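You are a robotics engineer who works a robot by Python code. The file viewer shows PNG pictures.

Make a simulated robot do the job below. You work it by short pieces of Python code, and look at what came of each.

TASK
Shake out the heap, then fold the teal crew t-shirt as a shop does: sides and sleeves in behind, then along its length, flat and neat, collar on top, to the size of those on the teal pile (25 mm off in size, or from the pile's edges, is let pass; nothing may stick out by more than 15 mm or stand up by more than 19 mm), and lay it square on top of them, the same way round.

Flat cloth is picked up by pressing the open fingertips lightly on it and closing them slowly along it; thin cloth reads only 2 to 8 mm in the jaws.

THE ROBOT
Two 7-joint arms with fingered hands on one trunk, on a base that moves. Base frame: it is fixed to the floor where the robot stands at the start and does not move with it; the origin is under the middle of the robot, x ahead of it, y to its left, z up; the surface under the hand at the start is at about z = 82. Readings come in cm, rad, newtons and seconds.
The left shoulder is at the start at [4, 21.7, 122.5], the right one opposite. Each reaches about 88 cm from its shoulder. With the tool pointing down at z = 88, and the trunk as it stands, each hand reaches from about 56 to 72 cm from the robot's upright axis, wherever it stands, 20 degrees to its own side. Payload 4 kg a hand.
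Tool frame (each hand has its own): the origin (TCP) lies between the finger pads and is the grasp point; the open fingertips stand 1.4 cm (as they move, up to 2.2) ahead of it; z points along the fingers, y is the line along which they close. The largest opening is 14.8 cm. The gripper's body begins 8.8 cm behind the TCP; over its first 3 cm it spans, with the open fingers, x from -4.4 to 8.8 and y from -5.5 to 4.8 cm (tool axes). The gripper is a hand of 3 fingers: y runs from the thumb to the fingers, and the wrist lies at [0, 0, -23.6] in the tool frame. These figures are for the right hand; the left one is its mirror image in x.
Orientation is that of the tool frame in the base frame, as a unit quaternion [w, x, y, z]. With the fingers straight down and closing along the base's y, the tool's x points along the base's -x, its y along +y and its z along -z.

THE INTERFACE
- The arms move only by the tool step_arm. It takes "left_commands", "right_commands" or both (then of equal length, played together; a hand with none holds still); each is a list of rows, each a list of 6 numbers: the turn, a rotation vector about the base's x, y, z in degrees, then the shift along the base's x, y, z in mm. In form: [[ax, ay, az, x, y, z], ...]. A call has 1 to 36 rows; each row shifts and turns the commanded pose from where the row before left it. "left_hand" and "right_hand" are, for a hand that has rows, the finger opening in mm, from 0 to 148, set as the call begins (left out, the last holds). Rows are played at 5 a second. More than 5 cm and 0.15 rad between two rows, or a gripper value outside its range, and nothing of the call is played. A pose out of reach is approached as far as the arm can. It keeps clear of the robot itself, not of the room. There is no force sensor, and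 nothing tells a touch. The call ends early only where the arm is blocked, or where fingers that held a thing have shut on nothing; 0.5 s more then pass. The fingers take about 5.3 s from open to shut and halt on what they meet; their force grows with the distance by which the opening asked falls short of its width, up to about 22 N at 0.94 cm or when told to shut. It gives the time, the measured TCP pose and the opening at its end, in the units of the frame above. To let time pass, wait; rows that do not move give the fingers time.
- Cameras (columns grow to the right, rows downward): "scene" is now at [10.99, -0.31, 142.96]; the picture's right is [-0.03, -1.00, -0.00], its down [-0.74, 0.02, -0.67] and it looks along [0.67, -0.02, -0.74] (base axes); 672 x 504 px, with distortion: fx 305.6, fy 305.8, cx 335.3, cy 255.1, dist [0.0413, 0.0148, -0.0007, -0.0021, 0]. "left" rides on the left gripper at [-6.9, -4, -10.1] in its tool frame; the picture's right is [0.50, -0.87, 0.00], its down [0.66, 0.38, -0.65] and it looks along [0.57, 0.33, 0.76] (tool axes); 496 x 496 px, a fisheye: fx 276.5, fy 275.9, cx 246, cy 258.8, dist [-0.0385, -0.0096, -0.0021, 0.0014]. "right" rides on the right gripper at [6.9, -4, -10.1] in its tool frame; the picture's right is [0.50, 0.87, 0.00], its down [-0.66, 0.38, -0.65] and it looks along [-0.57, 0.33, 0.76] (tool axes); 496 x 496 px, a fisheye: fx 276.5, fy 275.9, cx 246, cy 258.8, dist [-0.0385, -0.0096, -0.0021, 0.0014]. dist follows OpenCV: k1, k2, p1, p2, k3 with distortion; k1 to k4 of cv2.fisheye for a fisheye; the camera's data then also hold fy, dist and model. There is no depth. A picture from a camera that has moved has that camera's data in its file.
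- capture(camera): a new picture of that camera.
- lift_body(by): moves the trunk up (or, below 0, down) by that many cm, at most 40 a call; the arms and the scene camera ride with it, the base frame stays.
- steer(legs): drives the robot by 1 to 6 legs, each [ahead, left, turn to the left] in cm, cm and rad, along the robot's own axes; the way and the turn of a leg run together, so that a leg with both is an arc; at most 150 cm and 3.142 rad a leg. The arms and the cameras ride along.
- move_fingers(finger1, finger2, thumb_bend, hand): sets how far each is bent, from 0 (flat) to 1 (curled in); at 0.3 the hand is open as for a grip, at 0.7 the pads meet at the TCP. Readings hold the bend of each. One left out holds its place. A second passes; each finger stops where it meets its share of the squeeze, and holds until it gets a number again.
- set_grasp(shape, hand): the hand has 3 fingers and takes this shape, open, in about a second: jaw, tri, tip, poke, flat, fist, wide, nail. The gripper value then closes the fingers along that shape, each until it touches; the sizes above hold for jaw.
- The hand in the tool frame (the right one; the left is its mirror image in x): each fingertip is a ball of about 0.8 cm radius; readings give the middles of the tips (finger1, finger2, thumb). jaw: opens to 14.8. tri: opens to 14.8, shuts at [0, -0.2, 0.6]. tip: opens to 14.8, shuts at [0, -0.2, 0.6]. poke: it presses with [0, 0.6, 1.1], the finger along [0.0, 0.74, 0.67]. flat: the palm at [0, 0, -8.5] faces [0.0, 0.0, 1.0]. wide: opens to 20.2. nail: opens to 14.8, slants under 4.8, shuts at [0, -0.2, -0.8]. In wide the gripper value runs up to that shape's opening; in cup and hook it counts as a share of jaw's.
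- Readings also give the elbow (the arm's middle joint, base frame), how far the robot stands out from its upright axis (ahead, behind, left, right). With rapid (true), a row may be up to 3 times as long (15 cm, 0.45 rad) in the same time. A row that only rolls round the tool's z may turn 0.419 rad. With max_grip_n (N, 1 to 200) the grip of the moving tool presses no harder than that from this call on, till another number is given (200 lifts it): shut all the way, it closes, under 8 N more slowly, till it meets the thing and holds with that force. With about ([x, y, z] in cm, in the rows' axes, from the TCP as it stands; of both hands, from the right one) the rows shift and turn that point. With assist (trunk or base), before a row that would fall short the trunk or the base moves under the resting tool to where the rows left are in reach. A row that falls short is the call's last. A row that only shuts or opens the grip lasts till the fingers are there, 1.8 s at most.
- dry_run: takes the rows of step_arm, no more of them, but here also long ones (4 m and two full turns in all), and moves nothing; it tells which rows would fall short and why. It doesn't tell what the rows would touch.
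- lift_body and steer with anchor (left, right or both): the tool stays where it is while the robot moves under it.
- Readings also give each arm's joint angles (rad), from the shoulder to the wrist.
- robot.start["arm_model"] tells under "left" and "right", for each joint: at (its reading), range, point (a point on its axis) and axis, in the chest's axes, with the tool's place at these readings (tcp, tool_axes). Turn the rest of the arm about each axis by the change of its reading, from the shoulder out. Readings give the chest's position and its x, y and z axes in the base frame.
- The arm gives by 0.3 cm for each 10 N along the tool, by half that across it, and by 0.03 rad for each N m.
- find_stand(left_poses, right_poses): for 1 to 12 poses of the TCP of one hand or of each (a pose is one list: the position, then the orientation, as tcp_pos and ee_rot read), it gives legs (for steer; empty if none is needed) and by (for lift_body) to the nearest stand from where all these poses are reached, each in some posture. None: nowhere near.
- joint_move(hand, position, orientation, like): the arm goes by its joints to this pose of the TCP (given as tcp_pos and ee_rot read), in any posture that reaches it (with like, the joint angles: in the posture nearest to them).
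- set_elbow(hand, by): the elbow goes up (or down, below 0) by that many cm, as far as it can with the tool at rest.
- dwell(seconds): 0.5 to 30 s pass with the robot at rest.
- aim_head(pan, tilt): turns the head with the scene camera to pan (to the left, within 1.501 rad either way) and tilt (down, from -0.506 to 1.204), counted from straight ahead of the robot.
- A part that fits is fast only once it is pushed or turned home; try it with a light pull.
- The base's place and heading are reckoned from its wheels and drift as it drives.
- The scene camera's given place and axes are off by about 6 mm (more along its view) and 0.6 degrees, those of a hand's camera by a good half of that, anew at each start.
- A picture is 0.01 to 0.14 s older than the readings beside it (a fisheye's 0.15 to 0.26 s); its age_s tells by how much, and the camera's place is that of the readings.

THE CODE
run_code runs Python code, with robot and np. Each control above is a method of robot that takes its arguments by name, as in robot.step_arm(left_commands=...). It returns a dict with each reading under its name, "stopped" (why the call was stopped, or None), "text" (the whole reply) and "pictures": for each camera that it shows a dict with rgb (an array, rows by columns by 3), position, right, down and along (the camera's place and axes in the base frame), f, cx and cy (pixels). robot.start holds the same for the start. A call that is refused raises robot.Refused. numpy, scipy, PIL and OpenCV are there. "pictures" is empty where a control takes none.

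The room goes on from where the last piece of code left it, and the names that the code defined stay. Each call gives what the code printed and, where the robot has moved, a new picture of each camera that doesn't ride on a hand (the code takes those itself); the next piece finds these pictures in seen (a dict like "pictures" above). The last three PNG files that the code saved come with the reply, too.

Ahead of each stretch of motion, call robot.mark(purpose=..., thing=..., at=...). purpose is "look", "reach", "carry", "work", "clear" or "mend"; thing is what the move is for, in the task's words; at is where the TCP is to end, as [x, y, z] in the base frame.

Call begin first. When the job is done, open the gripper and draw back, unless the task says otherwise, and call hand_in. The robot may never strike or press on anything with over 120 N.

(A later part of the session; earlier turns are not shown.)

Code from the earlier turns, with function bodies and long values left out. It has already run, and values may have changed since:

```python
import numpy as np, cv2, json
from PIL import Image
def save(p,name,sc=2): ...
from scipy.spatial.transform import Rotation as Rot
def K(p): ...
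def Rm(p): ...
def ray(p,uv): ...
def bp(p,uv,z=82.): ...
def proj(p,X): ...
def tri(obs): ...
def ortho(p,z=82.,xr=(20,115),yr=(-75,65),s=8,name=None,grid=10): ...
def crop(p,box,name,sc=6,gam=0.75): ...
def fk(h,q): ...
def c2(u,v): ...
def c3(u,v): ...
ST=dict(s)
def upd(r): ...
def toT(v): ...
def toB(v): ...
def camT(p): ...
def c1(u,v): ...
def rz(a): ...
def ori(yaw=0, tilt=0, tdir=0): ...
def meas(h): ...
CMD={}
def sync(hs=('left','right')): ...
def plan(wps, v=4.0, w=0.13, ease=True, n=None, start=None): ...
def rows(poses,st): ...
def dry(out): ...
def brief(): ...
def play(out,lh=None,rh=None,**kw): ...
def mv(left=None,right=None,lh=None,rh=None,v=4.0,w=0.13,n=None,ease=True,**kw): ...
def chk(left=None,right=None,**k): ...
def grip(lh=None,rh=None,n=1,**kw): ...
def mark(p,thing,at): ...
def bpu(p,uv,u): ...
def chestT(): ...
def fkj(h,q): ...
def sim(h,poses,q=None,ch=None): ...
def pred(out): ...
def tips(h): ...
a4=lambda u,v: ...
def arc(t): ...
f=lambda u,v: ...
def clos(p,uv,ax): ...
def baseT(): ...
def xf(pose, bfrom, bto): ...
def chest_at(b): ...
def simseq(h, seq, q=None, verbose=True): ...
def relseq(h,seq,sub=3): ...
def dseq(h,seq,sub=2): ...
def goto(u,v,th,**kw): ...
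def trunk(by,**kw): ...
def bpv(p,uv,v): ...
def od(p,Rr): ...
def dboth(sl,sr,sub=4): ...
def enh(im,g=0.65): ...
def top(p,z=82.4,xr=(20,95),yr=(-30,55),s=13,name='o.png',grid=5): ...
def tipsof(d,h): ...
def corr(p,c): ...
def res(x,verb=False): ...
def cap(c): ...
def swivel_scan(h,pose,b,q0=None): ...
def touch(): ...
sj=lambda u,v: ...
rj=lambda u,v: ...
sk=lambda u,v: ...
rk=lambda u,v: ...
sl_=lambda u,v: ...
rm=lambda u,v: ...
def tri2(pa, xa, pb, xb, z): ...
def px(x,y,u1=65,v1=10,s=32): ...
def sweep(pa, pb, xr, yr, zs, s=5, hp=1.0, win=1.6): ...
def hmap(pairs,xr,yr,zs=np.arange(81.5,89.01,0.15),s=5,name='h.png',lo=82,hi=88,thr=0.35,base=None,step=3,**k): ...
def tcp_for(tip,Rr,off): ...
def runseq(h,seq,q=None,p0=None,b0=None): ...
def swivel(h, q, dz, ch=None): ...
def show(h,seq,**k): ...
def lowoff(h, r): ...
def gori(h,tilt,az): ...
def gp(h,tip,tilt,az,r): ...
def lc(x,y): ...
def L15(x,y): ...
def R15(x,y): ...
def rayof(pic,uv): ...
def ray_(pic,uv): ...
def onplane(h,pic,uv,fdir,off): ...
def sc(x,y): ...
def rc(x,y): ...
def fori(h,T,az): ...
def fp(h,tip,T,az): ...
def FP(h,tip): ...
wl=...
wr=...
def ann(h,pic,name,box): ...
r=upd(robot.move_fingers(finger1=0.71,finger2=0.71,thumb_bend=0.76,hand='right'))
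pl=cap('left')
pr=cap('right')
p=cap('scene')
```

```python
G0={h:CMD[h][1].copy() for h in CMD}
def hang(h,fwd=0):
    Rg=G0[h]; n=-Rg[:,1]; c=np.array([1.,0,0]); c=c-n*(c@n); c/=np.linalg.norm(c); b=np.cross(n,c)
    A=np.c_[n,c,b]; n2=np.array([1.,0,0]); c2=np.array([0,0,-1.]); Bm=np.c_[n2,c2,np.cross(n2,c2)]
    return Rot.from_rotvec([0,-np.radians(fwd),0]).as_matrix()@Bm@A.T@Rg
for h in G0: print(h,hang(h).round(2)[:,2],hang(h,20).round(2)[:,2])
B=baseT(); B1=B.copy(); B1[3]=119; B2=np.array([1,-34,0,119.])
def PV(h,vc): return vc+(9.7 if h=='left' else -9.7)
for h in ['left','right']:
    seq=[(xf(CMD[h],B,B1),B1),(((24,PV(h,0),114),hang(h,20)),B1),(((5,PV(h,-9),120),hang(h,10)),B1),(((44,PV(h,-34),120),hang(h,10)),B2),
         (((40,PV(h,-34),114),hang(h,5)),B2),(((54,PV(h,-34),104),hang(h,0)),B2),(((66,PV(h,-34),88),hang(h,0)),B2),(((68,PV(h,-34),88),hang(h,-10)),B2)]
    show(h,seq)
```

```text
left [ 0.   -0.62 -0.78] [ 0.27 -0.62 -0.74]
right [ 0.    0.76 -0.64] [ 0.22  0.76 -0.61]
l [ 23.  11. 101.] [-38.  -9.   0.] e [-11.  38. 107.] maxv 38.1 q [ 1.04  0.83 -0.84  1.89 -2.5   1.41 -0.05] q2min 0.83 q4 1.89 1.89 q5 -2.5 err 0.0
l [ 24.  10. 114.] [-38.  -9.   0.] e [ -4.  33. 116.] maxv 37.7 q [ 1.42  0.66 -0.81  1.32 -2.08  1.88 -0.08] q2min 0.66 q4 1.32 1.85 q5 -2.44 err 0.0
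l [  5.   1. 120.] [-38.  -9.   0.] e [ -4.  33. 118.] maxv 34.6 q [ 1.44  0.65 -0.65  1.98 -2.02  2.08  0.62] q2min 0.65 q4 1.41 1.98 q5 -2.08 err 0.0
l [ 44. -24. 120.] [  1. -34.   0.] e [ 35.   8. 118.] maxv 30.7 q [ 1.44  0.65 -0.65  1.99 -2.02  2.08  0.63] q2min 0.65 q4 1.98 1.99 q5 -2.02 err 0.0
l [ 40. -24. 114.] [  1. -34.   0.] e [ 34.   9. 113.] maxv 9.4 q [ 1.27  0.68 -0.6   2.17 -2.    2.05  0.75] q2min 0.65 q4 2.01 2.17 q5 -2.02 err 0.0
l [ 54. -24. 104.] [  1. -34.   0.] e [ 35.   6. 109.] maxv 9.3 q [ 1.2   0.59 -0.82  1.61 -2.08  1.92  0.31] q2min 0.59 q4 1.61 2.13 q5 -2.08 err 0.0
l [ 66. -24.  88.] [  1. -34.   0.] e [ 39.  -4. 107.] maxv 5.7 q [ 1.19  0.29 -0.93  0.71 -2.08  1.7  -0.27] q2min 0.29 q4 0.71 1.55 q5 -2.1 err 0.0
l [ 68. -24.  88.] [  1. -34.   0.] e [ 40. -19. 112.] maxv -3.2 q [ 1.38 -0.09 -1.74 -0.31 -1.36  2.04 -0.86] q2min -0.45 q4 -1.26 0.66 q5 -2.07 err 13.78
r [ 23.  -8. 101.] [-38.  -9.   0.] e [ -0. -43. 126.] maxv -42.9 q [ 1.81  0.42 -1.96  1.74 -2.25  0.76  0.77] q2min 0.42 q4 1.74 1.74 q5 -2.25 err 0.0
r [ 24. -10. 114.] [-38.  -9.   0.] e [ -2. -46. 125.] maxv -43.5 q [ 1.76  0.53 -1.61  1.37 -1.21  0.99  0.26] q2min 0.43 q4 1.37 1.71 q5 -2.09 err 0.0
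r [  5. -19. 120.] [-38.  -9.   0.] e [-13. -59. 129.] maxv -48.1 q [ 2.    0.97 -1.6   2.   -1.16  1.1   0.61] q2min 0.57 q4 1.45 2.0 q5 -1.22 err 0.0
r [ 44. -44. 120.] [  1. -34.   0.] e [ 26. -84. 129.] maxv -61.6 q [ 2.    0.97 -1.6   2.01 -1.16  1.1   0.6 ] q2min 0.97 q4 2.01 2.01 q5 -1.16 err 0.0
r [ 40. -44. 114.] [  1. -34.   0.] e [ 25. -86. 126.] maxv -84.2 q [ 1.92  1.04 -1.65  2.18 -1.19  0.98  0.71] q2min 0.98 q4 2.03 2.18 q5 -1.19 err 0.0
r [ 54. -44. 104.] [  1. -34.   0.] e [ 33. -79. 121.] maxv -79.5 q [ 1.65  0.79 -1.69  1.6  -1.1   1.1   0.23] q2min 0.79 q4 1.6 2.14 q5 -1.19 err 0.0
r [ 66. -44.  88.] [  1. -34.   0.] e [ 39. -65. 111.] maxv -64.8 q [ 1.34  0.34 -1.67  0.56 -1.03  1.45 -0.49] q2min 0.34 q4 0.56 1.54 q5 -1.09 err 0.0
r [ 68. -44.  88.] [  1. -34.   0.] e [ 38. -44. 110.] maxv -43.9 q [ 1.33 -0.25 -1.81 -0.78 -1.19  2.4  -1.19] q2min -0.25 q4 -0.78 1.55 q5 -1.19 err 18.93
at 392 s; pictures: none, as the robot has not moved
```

```python
print('right wall',bp(p,(495,300),0).round(1),bp(p,(570,498),0).round(1),'table right',bp(p,(556,157),82.25).round(1),bp(p,(668,232),82.25).round(1))
mark('carry','folded teal t-shirt',(66,-24,88))
trunk(18)
touch(); brief()
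pl=cap('left'); pr=cap('right'); p=cap('scene')
Image.fromarray(np.hstack([pl['rgb'],pr['rgb']])).resize((1488,744)).save('lr.png')
crop(p,(220,200,440,380),'c.png',5.5,0.65)
```

```text
right wall [[108.  -83.2   0. ]] [[ 18.9 -78.7   0. ]] table right [[101.7 -78.1  82.2]] [[ 47.3 -79.1  82.2]]
left cmd z 100.91 err [0. 0. 0.] tips [[-0.64, 0.99, 0.65], [0.72, 0.92, 0.72], [-0.03, -1.22, 0.71]] 0.77
right cmd z 100.90 err [0. 0. 0.] tips [[0.77, 0.9, 0.72], [-0.69, 0.95, 0.62], [-0.02, -1.25, 0.75]] 0.66
left tcp [ 23.19  11.5  100.91] err [0. 0. 0.] z-axis [ 0.63 -0.37 -0.69] w 0.77 elbow [-11.  38. 107.] q [1.035, 0.843, -0.841, 1.909, -2.501, 1.415, -0.047]
right tcp [ 23.46  -7.94 100.9 ] err [0. 0. 0.] z-axis [ 0.54  0.45 -0.71] w 0.66 elbow [ -0. -43. 126.] q [1.82, 0.421, -1.965, 1.77, -2.278, 0.775, 0.798]
base [-38.1  -9.2] 0.002 chest z 118.82 t 395.2 stopped None
at 397 s; pictures: scene, lr.png, c.png
```

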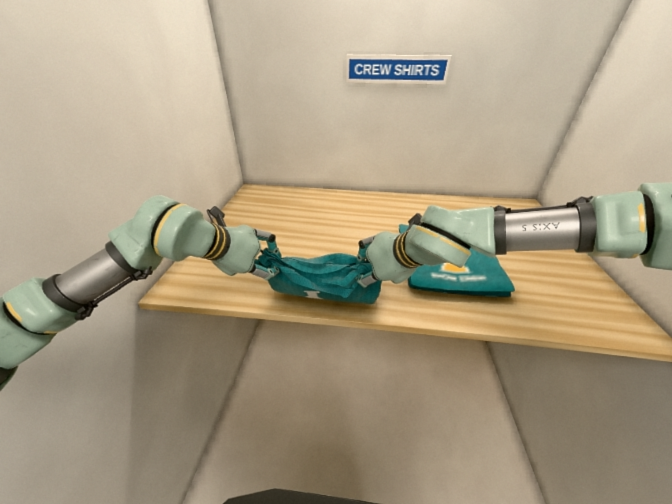

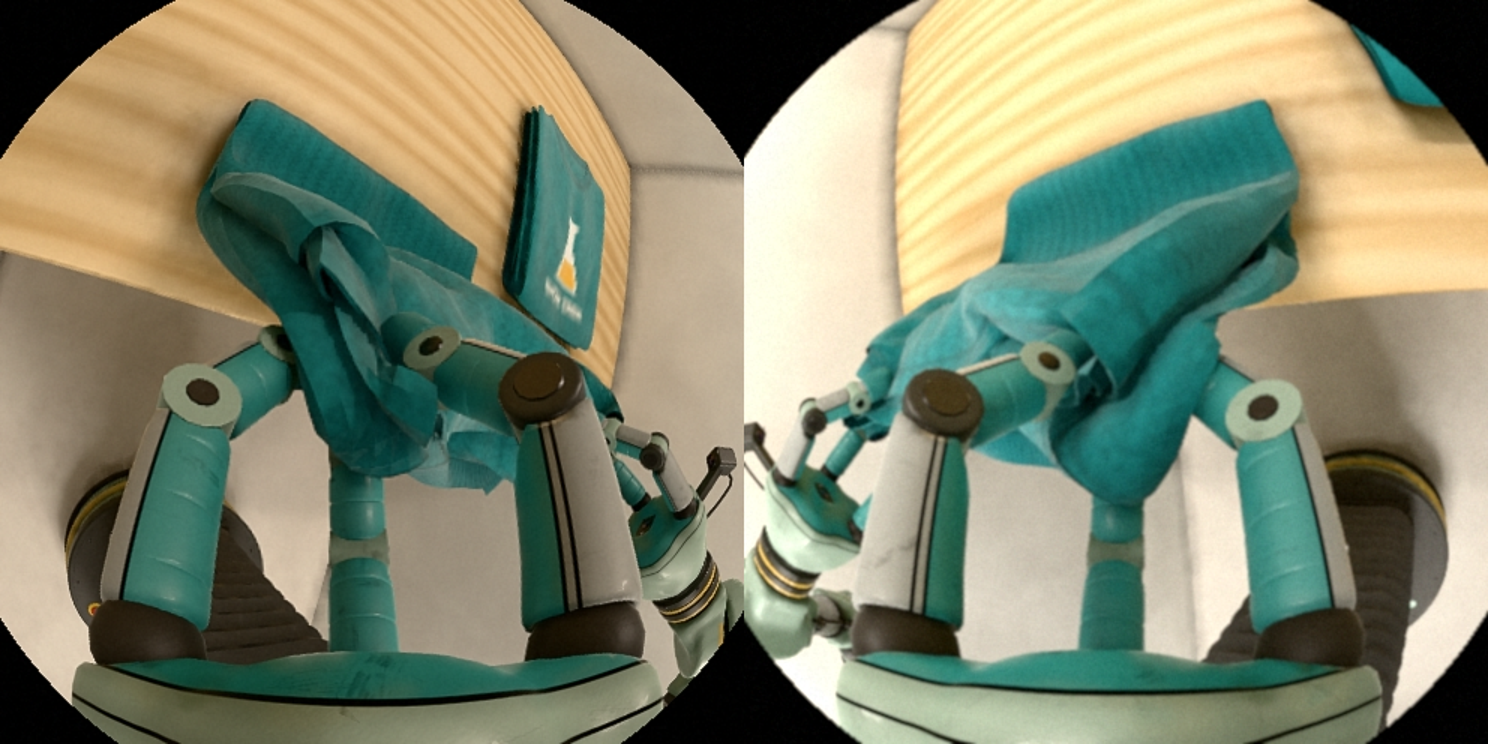

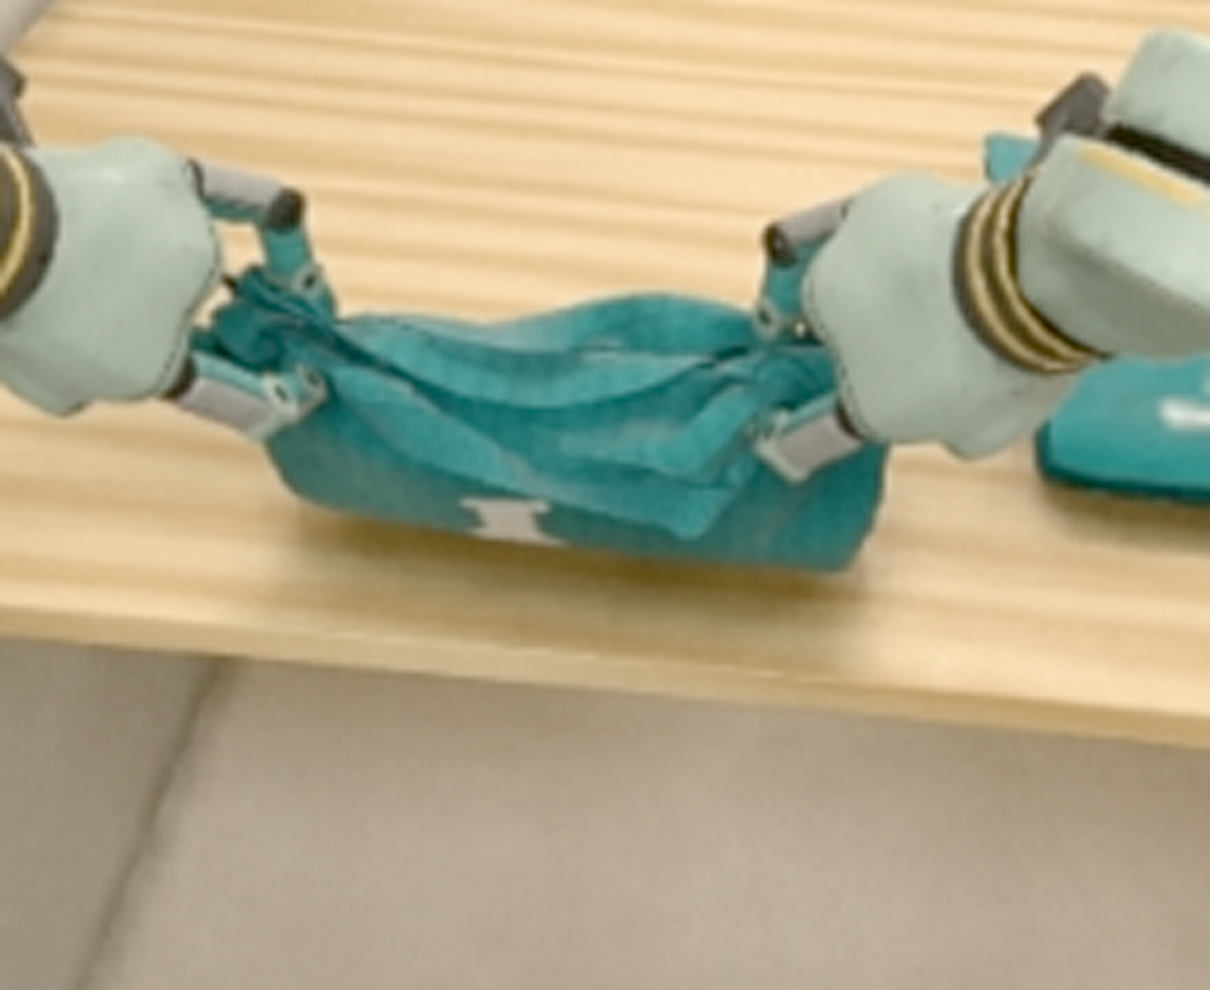

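```python
def hang(h,fwd=0,inw=None):
    # thumb forward (+u), fingers down, leaning inward by inw and forward by fwd
    inw={'left':32,'right':38}[h] if inw is None else inw
    Rr=ori(90,inw,-90 if h=='left' else 90)
    return Rot.from_rotvec([0,-np.radians(fwd),0]).as_matrix()@Rr
B1=baseT()
def PV(h,vc,w=10.2): return vc+(w if h=='left' else -w)
h='right'
for bv in [-26,-30,-34]:
  B2=np.array([1.5,bv,0,119.]); vrel=-34.3-bv
  pre=[(((24,PV(h,0),114),hang(h,20)),B1),(((6,PV(h,-9.2+vrel),120),hang(h,10)),B1)]
  r0=runseq(h,pre); q0=r0[-1]['q']
  for de in [0,8,14,18,-25,-32]:
    q=swivel(h,q0,de) if de else q0
    seq=[(((45.6,PV(h,-34.3),120),hang(h,10)),B2),(((40,PV(h,-34.3),114),hang(h,5)),B2),(((54,PV(h,-34.3),104),hang(h,0)),B2),(((65.6,PV(h,-34.3),88),hang(h,0)),B2)]
    r_=runseq(h,seq,q=q,p0=seq[0][0],b0=B2)
    print(bv,de,[x['e'].tolist() for x in r_],'q3',min(x['qmin'][2] for x in r_),'q1',max(x['qmax'][0] for x in r_),'q5',min(x['qmin'][4] for x in r_),'q6',min(x['qmin'][5] for x in r_),max(x['qmax'][5] for x in r_),'q4',r_[-1]['q'][3],r_[-1]['err'])
```

```text
-26 0 [[23.0, -78.0, 130.0], [21.0, -80.0, 127.0], [30.0, -74.0, 124.0], [39.0, -62.0, 114.0]] q3 -1.83 q1 2.16 q5 -1.28 q6 1.29 1.44 q4 0.71 0.0
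-26 8 [[20.0, -75.0, 138.0], [18.0, -78.0, 136.0], [30.0, -71.0, 131.0], [40.0, -61.0, 117.0]] q3 -2.45 q1 2.62 q5 -0.91 q6 1.01 1.35 q4 0.71 0.0
-26 14 [[18.0, -71.0, 144.0], [17.0, -73.0, 143.0], [31.0, -68.0, 135.0], [40.0, -59.0, 118.0]] q3 -2.83 q1 2.82 q5 -0.49 q6 0.87 1.33 q4 0.71 0.0
-26 18 [[17.0, -66.0, 148.0], [17.0, -68.0, 147.0], [32.0, -65.0, 138.0], [41.0, -58.0, 119.0]] q3 -3.04 q1 2.87 q5 -0.17 q6 0.85 1.34 q4 0.71 0.0
-26 -25 [[36.0, -67.0, 112.0], [33.0, -68.0, 106.0], [34.0, -63.0, 103.0], [38.0, -55.0, 104.0]] q3 -0.22 q1 1.25 q5 -3.11 q6 2.26 3.23 q4 0.71 0.0
-26 -32 [[36.0, -67.0, 112.0], [33.0, -68.0, 106.0], [34.0, -63.0, 103.0], [38.0, -55.0, 104.0]] q3 -0.22 q1 1.25 q5 -3.11 q6 2.26 3.23 q4 0.71 0.0
-30 0 [[25.0, -80.0, 131.0], [23.0, -82.0, 129.0], [32.0, -76.0, 124.0], [39.0, -65.0, 114.0]] q3 -1.82 q1 2.15 q5 -1.29 q6 1.21 1.36 q4 0.78 0.0
-30 8 [[21.0, -77.0, 139.0], [20.0, -80.0, 138.0], [32.0, -74.0, 131.0], [40.0, -64.0, 117.0]] q3 -2.39 q1 2.56 q5 -0.89 q6 0.91 1.26 q4 0.78 0.0
-30 14 [[19.0, -73.0, 146.0], [18.0, -75.0, 144.0], [32.0, -70.0, 136.0], [41.0, -62.0, 119.0]] q3 -2.76 q1 2.77 q5 -0.42 q6 0.76 1.23 q4 0.78 0.0
-30 18 [[18.0, -68.0, 150.0], [18.0, -69.0, 149.0], [33.0, -66.0, 139.0], [41.0, -60.0, 120.0]] q3 -2.97 q1 2.84 q5 -0.1 q6 0.75 1.24 q4 0.78 0.0
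-30 -25 [[38.0, -68.0, 112.0], [35.0, -68.0, 106.0], [35.0, -64.0, 102.0], [38.0, -57.0, 103.0]] q3 -0.23 q1 1.27 q5 -3.15 q6 2.26 3.24 q4 0.78 0.0
-30 -32 [[38.0, -68.0, 112.0], [35.0, -68.0, 106.0], [35.0, -64.0, 102.0], [38.0, -57.0, 103.0]] q3 -0.23 q1 1.27 q5 -3.15 q6 2.26 3.24 q4 0.78 0.0
-34 0 [[27.0, -82.0, 133.0], [26.0, -84.0, 130.0], [34.0, -78.0, 125.0], [40.0, -67.0, 114.0]] q3 -1.8 q1 2.14 q5 -1.31 q6 1.13 1.3 q4 0.81 0.0
-34 8 [[23.0, -79.0, 141.0], [22.0, -81.0, 139.0], [33.0, -76.0, 131.0], [41.0, -66.0, 117.0]] q3 -2.33 q1 2.52 q5 -0.86 q6 0.8 1.19 q4 0.81 0.0
-34 14 [[21.0, -74.0, 147.0], [20.0, -76.0, 146.0], [33.0, -72.0, 136.0], [41.0, -64.0, 119.0]] q3 -2.68 q1 2.72 q5 -0.4 q6 0.65 1.15 q4 0.81 0.0
-34 18 [[19.0, -68.0, 151.0], [19.0, -70.0, 150.0], [33.0, -67.0, 140.0], [42.0, -62.0, 121.0]] q3 -2.89 q1 2.82 q5 -0.02 q6 0.67 1.17 q4 0.81 0.0
-34 -25 [[39.0, -68.0, 112.0], [37.0, -69.0, 106.0], [36.0, -65.0, 102.0], [38.0, -58.0, 102.0]] q3 -0.26 q1 1.28 q5 -3.18 q6 2.24 3.23 q4 0.82 0.0
-34 -32 [[39.0, -68.0, 112.0], [37.0, -69.0, 106.0], [36.0, -65.0, 102.0], [38.0, -58.0, 102.0]] q3 -0.26 q1 1.28 q5 -3.18 q6 2.24 3.23 q4 0.82 0.0
at 397 s; pictures: none, as the robot has not moved
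```

```python
def layseq(h,B2,inw,vc=-34.3,fw=3):
    return [(((46,PV(h,vc),120),hang(h,10,inw)),B2),(((41,PV(h,vc),114),hang(h,8,inw)),B2),(((54,PV(h,vc),104),hang(h,5,inw)),B2),(((65.6,PV(h,vc),88),hang(h,fw,inw)),B2)]
for bv in [-17,-20,-23]:
  B2=np.array([1.7,bv,0,118.5]); vrel=-34.3-bv
  for h,inw,des in [('right',22,[0,5,9,-12,-17]),('right',32,[0,5,9,-12,-17]),('left',32,[0])]:
    pre=[(((24,PV(h,0),114),hang(h,20,inw)),B1),(((6,PV(h,-9.2+vrel),120),hang(h,10,inw)),B1)]
    r0=runseq(h,pre); q0=r0[-1]['q']
    for de in des:
        q=swivel(h,q0,de) if de else q0
        seq=layseq(h,B2,inw); r_=runseq(h,seq,q=q,p0=seq[0][0],b0=B2)
        print(bv,h[0],inw,de,[int(x['e'][1]) for x in r_],'z',int(r_[1]['e'][2]),'q2',min(x['qmin'][1] for x in r_),'q3',min(x['qmin'][2] for x in r_),'q5',min(x['qmin'][4] for x in r_),'q6',max(x['qmax'][5] for x in r_),'q4',r_[-1]['q'][3],r_[-1]['err'])
```

```text
-17 r 22 0 [-69, -71, -67, -56] z 129 q2 0.58 q3 -2.02 q5 -1.5 q6 1.74 q4 0.84 0.0
-17 r 22 5 [-67, -70, -65, -55] z 135 q2 0.54 q3 -2.43 q5 -1.29 q6 1.52 q4 0.84 0.0
-17 r 22 9 [-64, -67, -63, -54] z 140 q2 0.5 q3 -2.74 q5 -1.06 q6 1.37 q4 0.84 0.0
-17 r 22 -12 [-67, -69, -65, -55] z 116 q2 0.52 q3 -0.84 q5 -2.44 q6 2.57 q4 0.84 0.0
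-17 r 22 -17 [-65, -67, -61, -50] z 113 q2 0.35 q3 -0.55 q5 -3.18 q6 3.21 q4 0.84 0.0
-17 r 32 0 [-70, -73, -68, -56] z 126 q2 0.58 q3 -1.93 q5 -1.4 q6 1.7 q4 0.69 0.0
-17 r 32 5 [-69, -72, -66, -55] z 131 q2 0.55 q3 -2.38 q5 -1.21 q6 1.51 q4 0.69 0.0
-17 r 32 9 [-67, -70, -65, -55] z 136 q2 0.52 q3 -2.72 q5 -1.0 q6 1.38 q4 0.69 0.0
-17 r 32 -12 [-67, -69, -65, -55] z 113 q2 0.51 q3 -0.76 q5 -2.32 q6 2.48 q4 0.69 0.0
-17 r 32 -17 [-65, -66, -60, -51] z 109 q2 0.35 q3 -0.33 q5 -3.11 q6 3.19 q4 0.69 0.0
-17 l 32 0 [9, 10, 10, 2] z 116 q2 0.0 q3 -0.99 q5 -2.37 q6 2.13 q4 0.76 0.0
-20 r 22 0 [-71, -73, -68, -59] z 130 q2 0.56 q3 -2.0 q5 -1.48 q6 1.68 q4 0.9 0.0
-20 r 22 5 [-69, -72, -67, -57] z 136 q2 0.52 q3 -2.38 q5 -1.26 q6 1.46 q4 0.9 0.0
-20 r 22 9 [-66, -69, -64, -56] z 141 q2 0.48 q3 -2.68 q5 -1.03 q6 1.31 q4 0.9 0.0
-20 r 22 -12 [-69, -71, -67, -58] z 117 q2 0.52 q3 -0.95 q5 -2.32 q6 2.45 q4 0.9 0.0
-20 r 22 -17 [-66, -68, -62, -52] z 113 q2 0.32 q3 -0.54 q5 -3.16 q6 3.2 q4 0.9 0.0
-20 r 32 0 [-73, -75, -70, -59] z 127 q2 0.58 q3 -1.92 q5 -1.38 q6 1.63 q4 0.78 0.0
-20 r 32 5 [-71, -74, -69, -58] z 132 q2 0.54 q3 -2.34 q5 -1.18 q6 1.43 q4 0.78 0.0
-20 r 32 9 [-69, -72, -67, -57] z 137 q2 0.51 q3 -2.66 q5 -0.97 q6 1.3 q4 0.78 0.0
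-20 r 32 -12 [-70, -72, -68, -58] z 114 q2 0.52 q3 -0.85 q5 -2.22 q6 2.36 q4 0.79 0.0
-20 r 32 -17 [-66, -67, -61, -52] z 109 q2 0.31 q3 -0.32 q5 -3.12 q6 3.2 q4 0.79 0.0
-20 l 32 0 [9, 9, 10, 2] z 116 q2 0.08 q3 -0.97 q5 -2.34 q6 2.14 q4 0.84 0.0
-23 r 22 0 [-73, -75, -70, -61] z 131 q2 0.53 q3 -1.98 q5 -1.48 q6 1.63 q4 0.95 0.0
-23 r 22 5 [-71, -73, -68, -59] z 137 q2 0.49 q3 -2.34 q5 -1.24 q6 1.41 q4 0.95 0.0
-23 r 22 9 [-68, -71, -66, -58] z 142 q2 0.44 q3 -2.62 q5 -1.0 q6 1.26 q4 0.95 0.0
-23 r 22 -12 [-71, -73, -69, -60] z 118 q2 0.5 q3 -1.02 q5 -2.26 q6 2.37 q4 0.95 0.0
-23 r 22 -17 [-67, -69, -63, -54] z 113 q2 0.28 q3 -0.54 q5 -3.18 q6 3.21 q4 0.95 0.0
-23 r 32 0 [-75, -77, -72, -61] z 128 q2 0.56 q3 -1.9 q5 -1.37 q6 1.56 q4 0.85 0.0
-23 r 32 5 [-73, -76, -71, -61] z 133 q2 0.52 q3 -2.29 q5 -1.16 q6 1.36 q4 0.85 0.0
-23 r 32 9 [-71, -74, -69, -60] z 138 q2 0.49 q3 -2.6 q5 -0.94 q6 1.23 q4 0.85 0.0
-23 r 32 -12 [-72, -74, -70, -60] z 115 q2 0.51 q3 -0.93 q5 -2.14 q6 2.25 q4 0.85 0.0
-23 r 32 -17 [-67, -68, -63, -54] z 109 q2 0.27 q3 -0.32 q5 -3.13 q6 3.21 q4 0.85 0.0
-23 l 32 0 [9, 9, 9, 2] z 115 q2 0.15 q3 -0.97 q5 -2.31 q6 2.15 q4 0.9 0.0
at 397 s; pictures: none, as the robot has not moved
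```

```python
def layseq(h,B2,inw,vc=-34.3):
    return [(((48,PV(h,vc),121),hang(h,-18,inw)),B2),(((41,PV(h,vc),114),hang(h,-28,inw)),B2),(((48,PV(h,vc),110),hang(h,-28,inw)),B2),(((56,PV(h,vc),102),hang(h,-20,inw)),B2),(((62,PV(h,vc),94),hang(h,-8,inw)),B2),(((65.6,PV(h,vc),88),hang(h,0,inw)),B2)]
for bv in [-17,-20]:
  B2=np.array([1.7,bv,0,118.5]); vrel=-34.3-bv
  for h,inw,des in [('right',30,[0,5]),('right',40,[0,5]),('left',32,[0,6])]:
    pre=[(((24,PV(h,0),114),hang(h,20,inw)),B1),(((8.3,PV(h,-9.2+vrel),121),hang(h,-18,inw)),B1)]
    r0=runseq(h,pre); q0=r0[-1]['q']
    for de in des:
        q=swivel(h,q0,de) if de else q0
        seq=layseq(h,B2,inw); r_=runseq(h,seq,q=q,p0=seq[0][0],b0=B2)
        print(bv,h[0],inw,de,[int(x['e'][1]) for x in r_],'z',int(r_[1]['e'][2]),'q2',min(x['qmin'][1] for x in r_),'q3',min(x['qmin'][2] for x in r_),'q5',min(x['qmin'][4] for x in r_),'q6',max(x['qmax'][5] for x in r_),'q4',[float(x['q'][3]) for x in r_],r_[-1]['err'])
```

```text
-17 r 30 0 [-63, -67, -63, -59, -57, -54] z 130 q2 0.53 q3 -2.08 q5 -1.36 q6 2.25 q4 [1.23, 1.57, 1.26, 0.95, 0.77, 0.59] 0.0
-17 r 30 5 [-60, -64, -61, -57, -55, -53] z 137 q2 0.48 q3 -2.55 q5 -1.02 q6 2.09 q4 [1.23, 1.57, 1.26, 0.95, 0.77, 0.59] 0.0
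-17 r 40 0 [-65, -69, -66, -61, -57, -51] z 127 q2 0.42 q3 -1.97 q5 -1.27 q6 2.18 q4 [1.25, 1.58, 1.27, 0.93, 0.66, 0.23] 0.19
-17 r 40 5 [-63, -67, -63, -59, -56, -51] z 133 q2 0.41 q3 -2.45 q5 -0.96 q6 2.05 q4 [1.25, 1.58, 1.27, 0.93, 0.66, 0.23] 0.21
-17 l 32 0 [7, 7, 7, 5, 3, 1] z 113 q2 -0.03 q3 -1.0 q5 -2.25 q6 2.28 q4 [1.28, 1.61, 1.31, 1.0, 0.82, 0.64] 0.0
-17 l 32 6 [10, 13, 10, 7, 5, 2] z 121 q2 0.01 q3 -1.44 q5 -1.72 q6 1.89 q4 [1.28, 1.61, 1.31, 1.0, 0.82, 0.64] 0.0
-20 r 30 0 [-65, -70, -66, -62, -60, -57] z 130 q2 0.53 q3 -2.03 q5 -1.31 q6 2.17 q4 [1.29, 1.62, 1.32, 1.02, 0.85, 0.7] 0.0
-20 r 30 5 [-63, -67, -63, -59, -58, -56] z 137 q2 0.48 q3 -2.48 q5 -0.98 q6 2.02 q4 [1.29, 1.62, 1.32, 1.02, 0.85, 0.7] 0.0
-20 r 40 0 [-68, -72, -68, -64, -60, -56] z 127 q2 0.49 q3 -1.93 q5 -1.22 q6 2.08 q4 [1.32, 1.64, 1.34, 1.01, 0.77, 0.49] 0.0
-20 r 40 5 [-66, -70, -66, -62, -59, -56] z 133 q2 0.47 q3 -2.38 q5 -0.92 q6 1.95 q4 [1.32, 1.64, 1.34, 1.01, 0.77, 0.49] 0.0
-20 l 32 0 [6, 7, 7, 5, 3, 1] z 113 q2 0.05 q3 -1.01 q5 -2.24 q6 2.31 q4 [1.32, 1.65, 1.35, 1.06, 0.89, 0.73] 0.0
-20 l 32 6 [10, 12, 10, 7, 5, 2] z 121 q2 0.1 q3 -1.43 q5 -1.73 q6 1.91 q4 [1.32, 1.65, 1.35, 1.06, 0.89, 0.73] 0.0
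at 397 s; pictures: none, as the robot has not moved
```

```python
INW={'left':32,'right':34}
def HP(h,u,vc,z,fwd,w=10.25,inw=None): return ((u,PV(h,vc,w),z),hang(h,fwd,INW[h] if inw is None else inw))
W={h:[HP(h,25,1.2,110,22,10.1),HP(h,24,-1,118,10),HP(h,15,-13,121,-8),HP(h,5,-24.5,121,-22)] for h in ['left','right']}
out=plan(W,v=2.0,w=0.06); pred(out); print(dry(out))
E=np.array([x[1] for x in sim('right',out['right'])]); print(E[-1])
mark('carry','folded teal t-shirt',(66,-24,88))
mv(left=W['left'],right=W['right'],v=2.0,w=0.06)
touch(); brief()
pl=cap('left'); pr=cap('right'); p=cap('scene')
Image.fromarray(np.hstack([pl['rgb'],pr['rgb']])).resize((1488,744)).save('lr.png')
save(p,'s.png')
```

```text
left rows 34 elbow end [  2.  16. 121.] max v 38.0 min z 107.0 q end [ 1.56  0.16 -0.8   1.42 -2.06  2.33  0.72] qmin [ 1.   0.2 -1.   1.  -2.5  1.4 -0.2] qmax [ 1.7  0.8 -0.8  1.9 -2.1  2.3  0.7]
right rows 34 elbow end [-13. -58. 133.] max v -41.0 min z 126.0 q end [ 2.19  0.9  -1.93  1.39 -1.28  2.18 -0.04] qmin [ 1.8  0.4 -2.   1.1 -2.2  0.7 -0. ] qmax [ 2.2  0.9 -1.7  1.7 -1.2  2.2  0.8]
['every row is in reach']
[-13.10993876 -57.50025825 132.55718985]
left cmd z 121.00 err [-0.09 -0.03  0.15] tips [[-0.75, 1.02, 0.68], [0.71, 1.15, 0.71], [0.02, -1.11, 0.62]] 0.77
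right cmd z 121.00 err [-0.1  -0.03  0.11] tips [[0.8, 1.0, 0.73], [-0.58, 1.1, 0.58], [-0.01, -1.02, 0.63]] 0.66
left tcp [  4.91 -14.28 121.15] err [-0.09 -0.03  0.15] z-axis [-0.32 -0.53 -0.79] w 0.77 elbow [  2.  16. 121.] q [1.567, 0.162, -0.787, 1.447, -2.051, 2.339, 0.744]
right tcp [  4.9  -34.78 121.11] err [-0.1  -0.03  0.11] z-axis [-0.31  0.56 -0.77] w 0.66 elbow [-13. -58. 132.] q [2.185, 0.913, -1.887, 1.424, -1.292, 2.182, -0.007]
base [-38.1  -9.2] 0.002 chest z 118.78 t 404.7 stopped None
at 405 s; pictures: scene, lr.png, s.png
```

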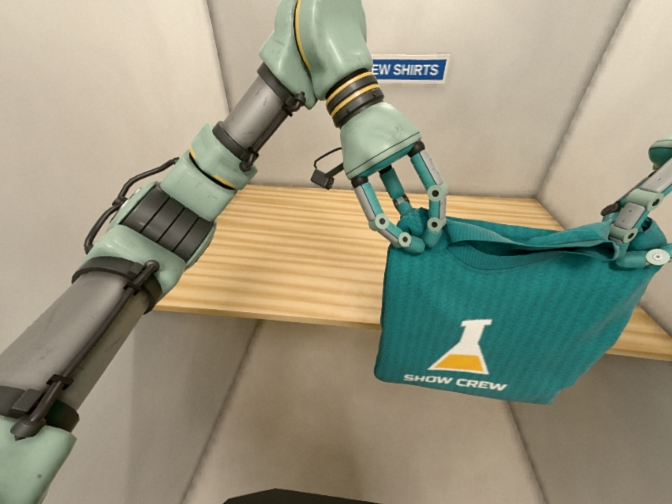

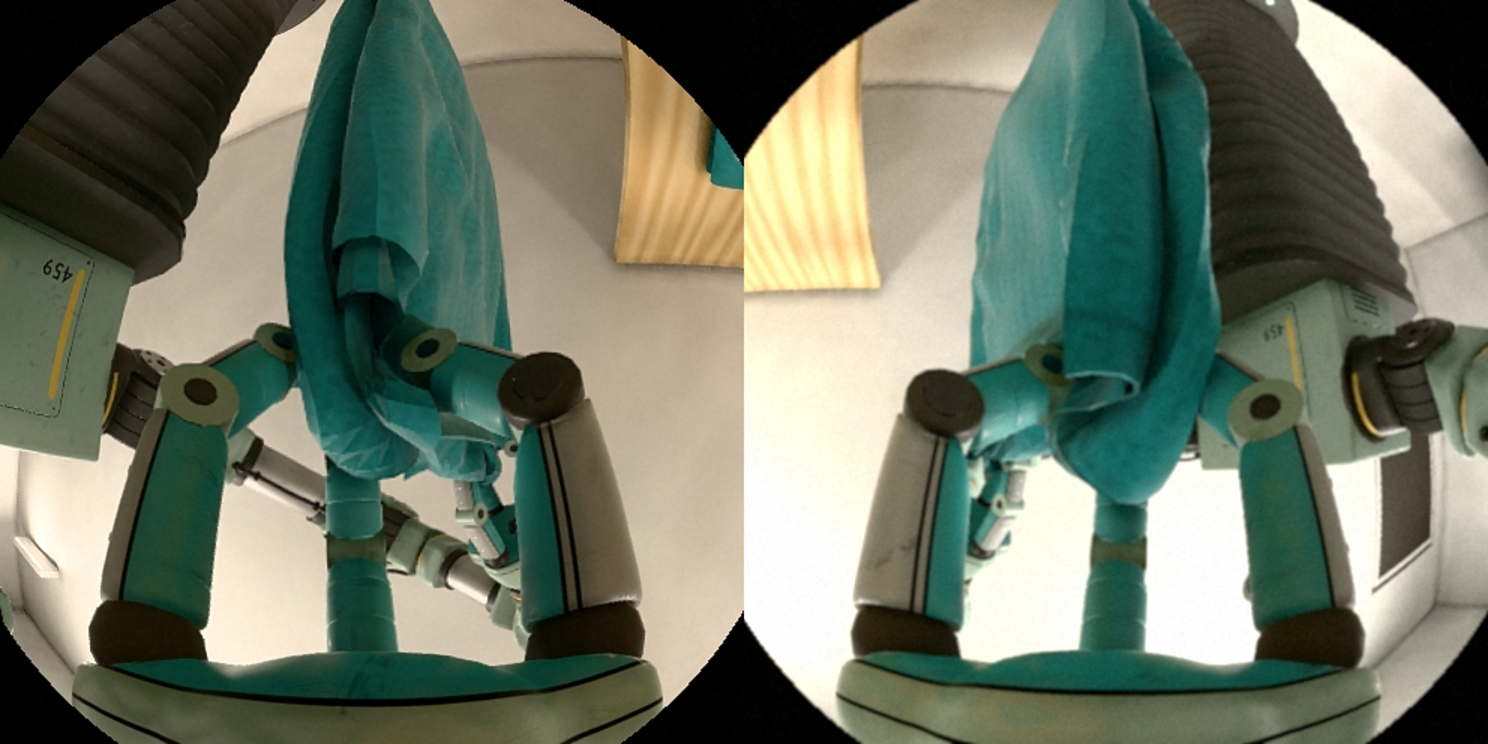

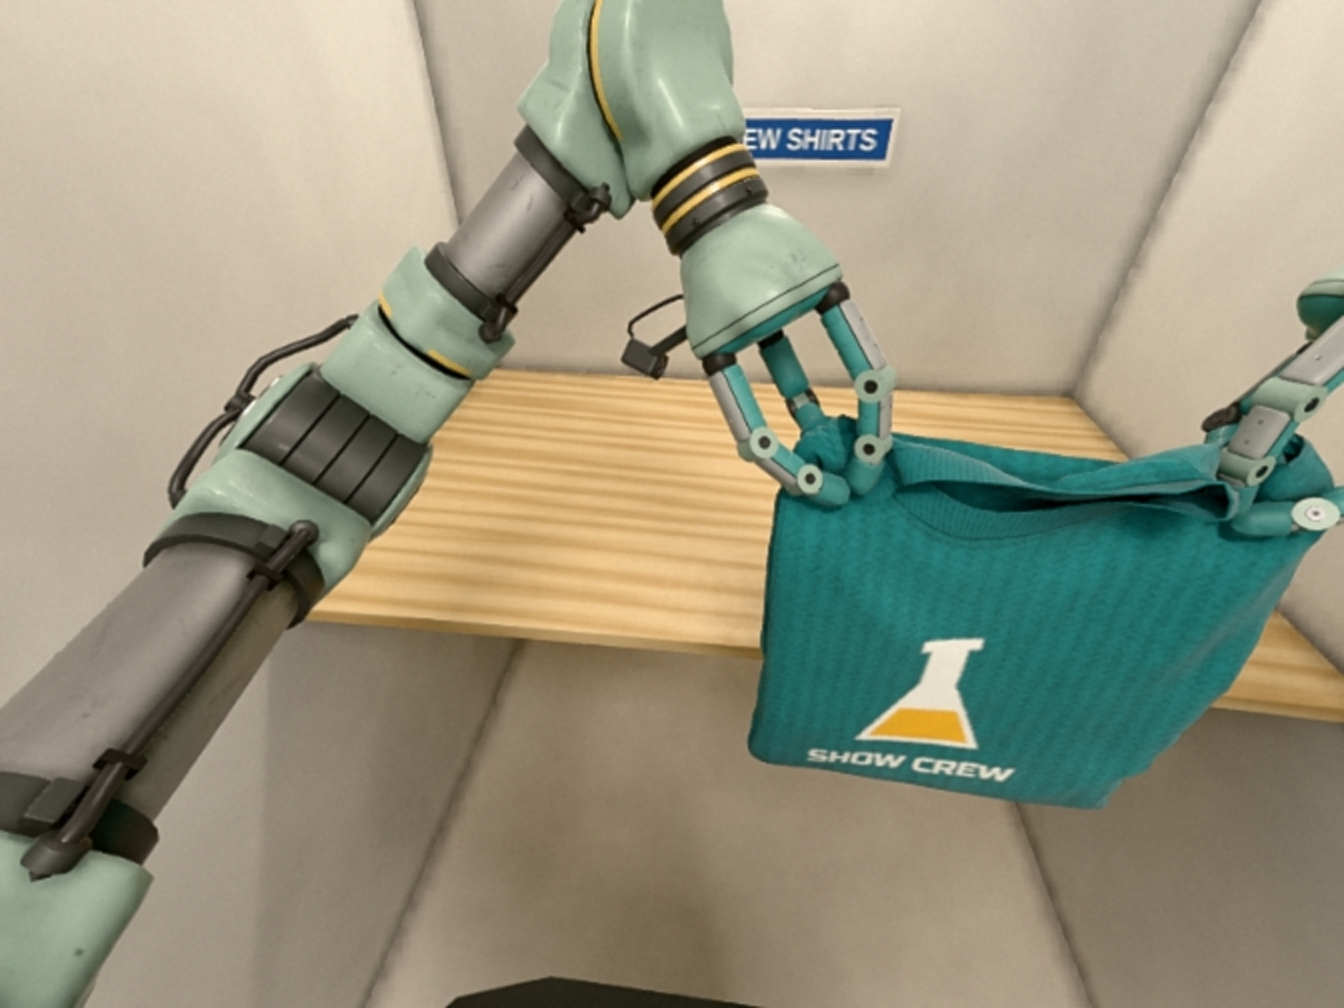

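```python
def front(pic,u,vr,zr,s=22,name='f.png'):
    vs=np.arange(vr[1],vr[0],-1/s); zs=np.arange(zr[1],zr[0],-1/s); V,Z=np.meshgrid(vs,zs)
    uv=proj(pic,np.c_[np.full(V.size,u),V.ravel(),Z.ravel()]).reshape(*V.shape,2).astype(np.float32)
    g=((pic['rgb']/255.)**0.7*255).astype(np.uint8); im=cv2.remap(g,uv[...,0],uv[...,1],cv2.INTER_CUBIC)
    for v in range(int(np.ceil(vr[0]/5)*5),int(vr[1]),5):
        x=int((vr[1]-v)*s); cv2.line(im,(x,0),(x,im.shape[0]),(255,255,255),1); cv2.putText(im,str(v),(x+2,12),0,.45,(255,0,0),1)
    for z in range(int(np.ceil(zr[0]/5)*5),int(zr[1]),5):
        y=int((zr[1]-z)*s); cv2.line(im,(0,y),(im.shape[1],y),(255,255,255),1); cv2.putText(im,str(z),(2,y-2),0,.45,(255,0,0),1)
    Image.fromarray(im).save(name)
front(p,3.0,(-46,-4),(86,130))
print(tips('left').round(1),tips('right').round(1))
for nm,pic in (('l',pl),('r',pr)): print(nm,np.round(pic['position'],1))
print(bp(pl,L15(345,0),93).round(1),bp(pl,L15(425,0),93).round(1),bp(pr,R15(1060,0),93).round(1),bp(pr,R15(1150,0),93).round(1))
```

```text
[[  3.6 -14.  120.6]
 [  3.8 -15.3 121.4]
 [  5.7 -14.6 120.3]] [[  3.6 -35.  120.5]
 [  3.8 -34.  121.4]
 [  5.6 -34.4 120.3]]
l [ 10.5  -3.7 124.2]
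r [ 10.3 -46.1 123.5]
[[  1.1 -13.4  93. ]] [[  6.5 -15.5  93. ]] [[  6.4 -33.3  93. ]] [[  0.5 -35.7  93. ]]
at 405 s; pictures: f.png
```

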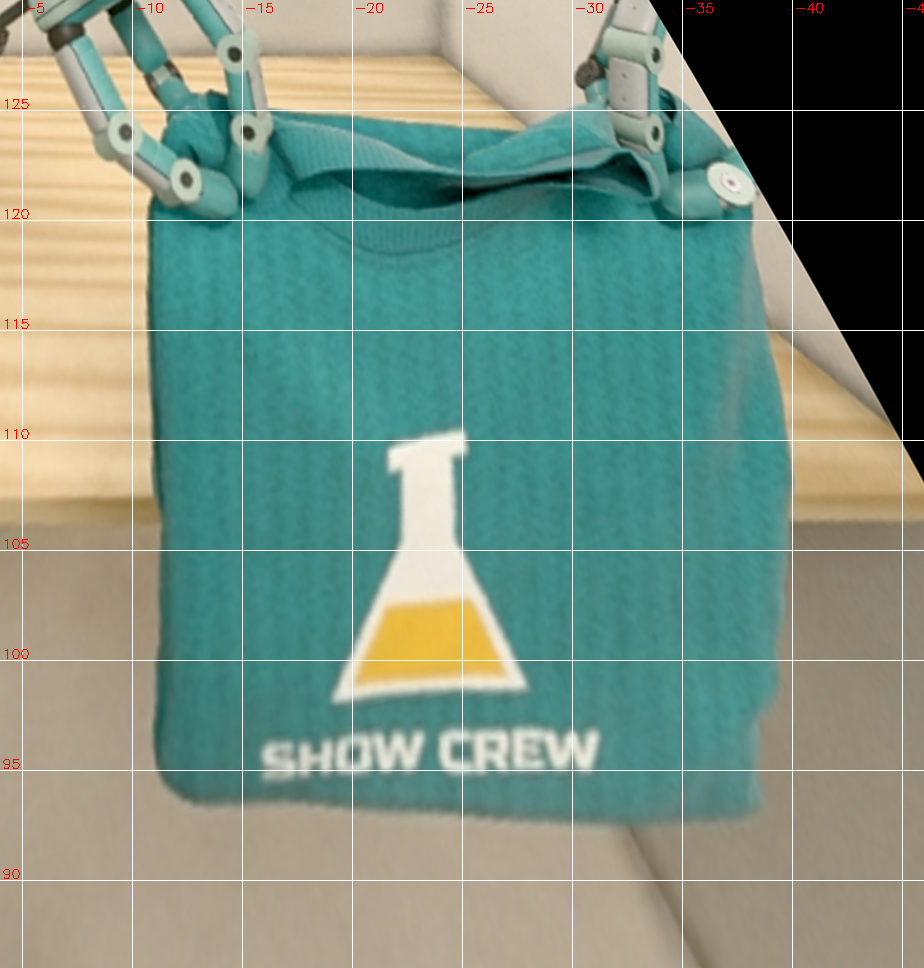

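```python
mark('carry','folded teal t-shirt',(66,-24,88))
goto(1.4,-18.8,0)
upd(robot.aim_head(pan=-0.4,tilt=0.92)); sync()
touch(); brief(); print(baseT())
pl=cap('left'); pr=cap('right'); p=cap('scene')
Image.fromarray(np.hstack([pl['rgb'],pr['rgb']])).resize((1488,744)).save('lr.png')
top(p,z=85.4,xr=(18,80),yr=(-65,-5),s=17,name='o.png')
```

```text
left cmd z 121.13 err [0. 0. 0.] tips [[-0.75, 1.02, 0.68], [0.71, 1.15, 0.71], [0.02, -1.11, 0.62]] 0.77
right cmd z 121.10 err [0. 0. 0.] tips [[0.8, 1.0, 0.73], [-0.58, 1.1, 0.58], [-0.01, -1.02, 0.63]] 0.66
left tcp [ 44.28 -24.06 121.13] err [0. 0. 0.] z-axis [-0.32 -0.53 -0.79] w 0.77 elbow [ 42.   7. 121.] q [1.569, 0.162, -0.789, 1.443, -2.051, 2.339, 0.742]
right tcp [ 44.2 -44.5 121.1] err [0. 0. 0.] z-axis [-0.31  0.56 -0.77] w 0.66 elbow [ 26. -68. 132.] q [2.183, 0.913, -1.887, 1.424, -1.292, 2.18, -0.005]
base [  1.1 -18.8] -0.002 chest z 118.78 t 410.0 stopped None
[ 1.14182378e+00 -1.88473350e+01 -1.14591559e-01  1.18780000e+02]
at 410 s; pictures: scene, lr.png, o.png
```

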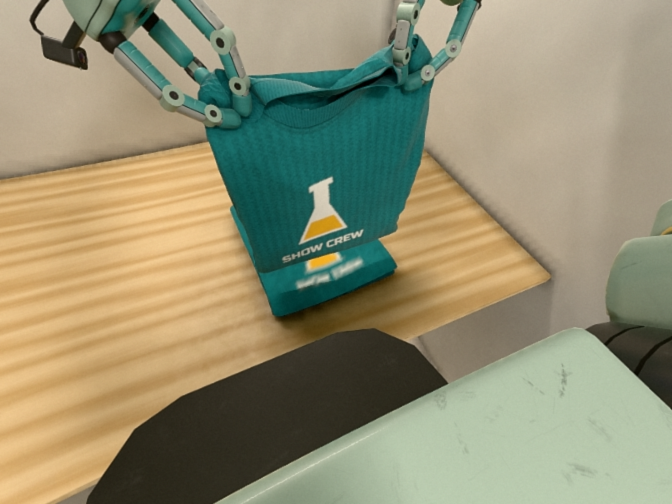

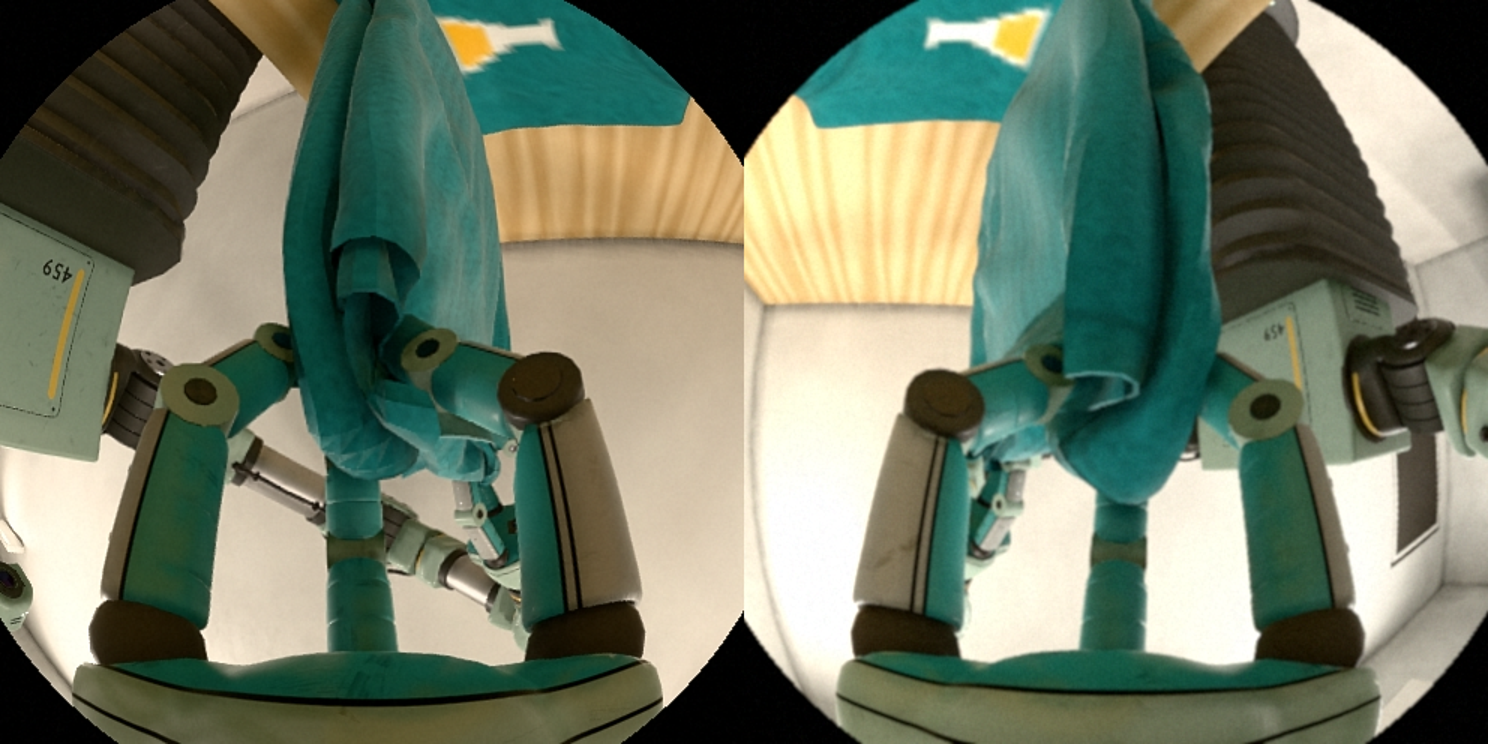

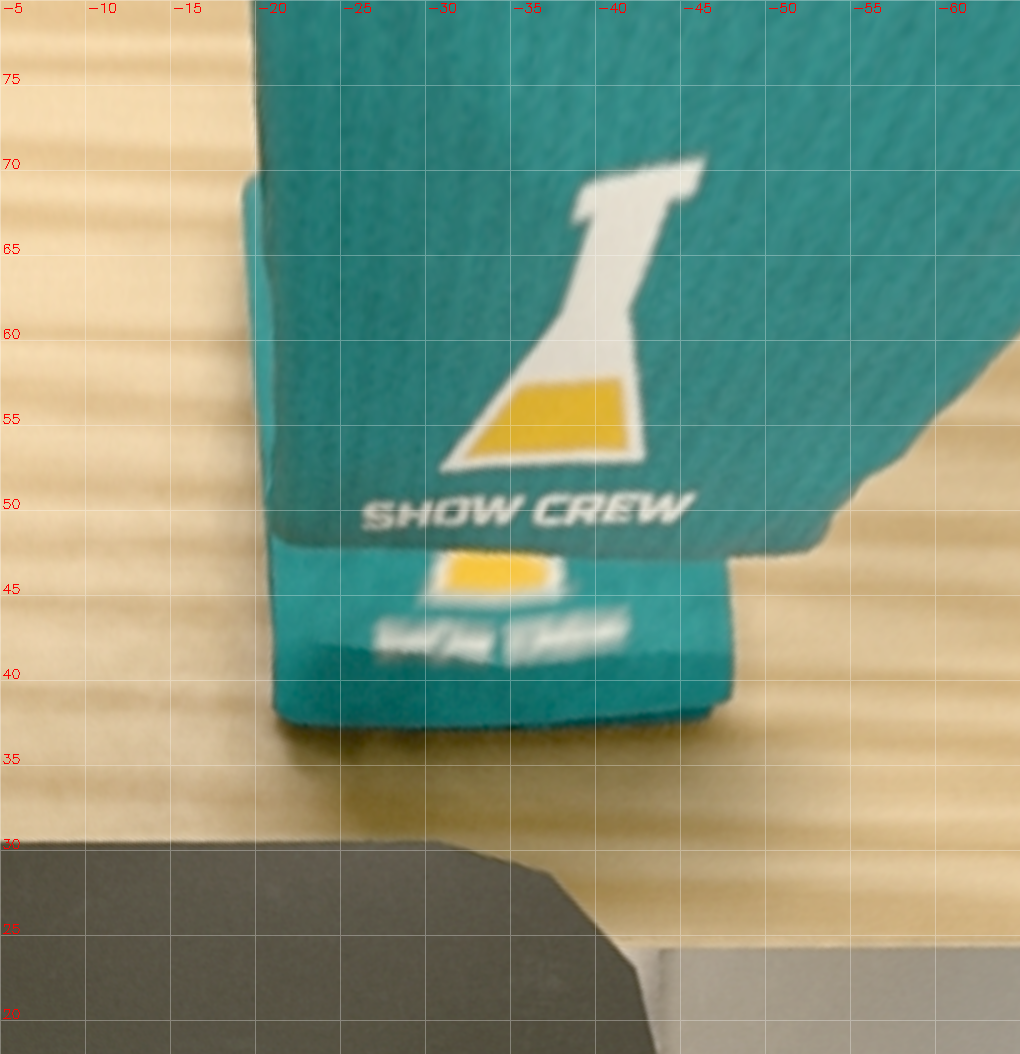

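```python
a=top(pl,z=85.3,xr=(32,78),yr=(-54,-14),s=15,name=None); b=top(pr,z=85.3,xr=(32,78),yr=(-54,-14),s=15,name=None)
Image.fromarray(np.hstack([np.array(a),np.array(b)])).save('o.png')
print('logo top',tri([(pl,L15(556,33)),(pr,R15(925,33))]))
for nm,pic,uv in [('far right',pl,L15(684,123)),('right edge',pl,L15(490,133)),('far left',pr,R15(817,127)),('left edge',pr,R15(995,122))]: print(nm,bp(pic,uv,85.2).round(1))
print('table right corner',bp(p,(551,279),82.25).round(1))
```

```text
logo top (array([ 56.12763553, -33.93561847,  85.75492087]), [0.16, 0.16])
far right [[ 71.4 -46.8  85.2]]
right edge [[ 45.7 -48.4  85.2]]
far left [[ 69.4 -19.5  85.2]]
left edge [[ 46.  -20.7  85.2]]
table right corner [[ 25.2 -78.1  82.2]]
at 410 s; pictures: o.png
```

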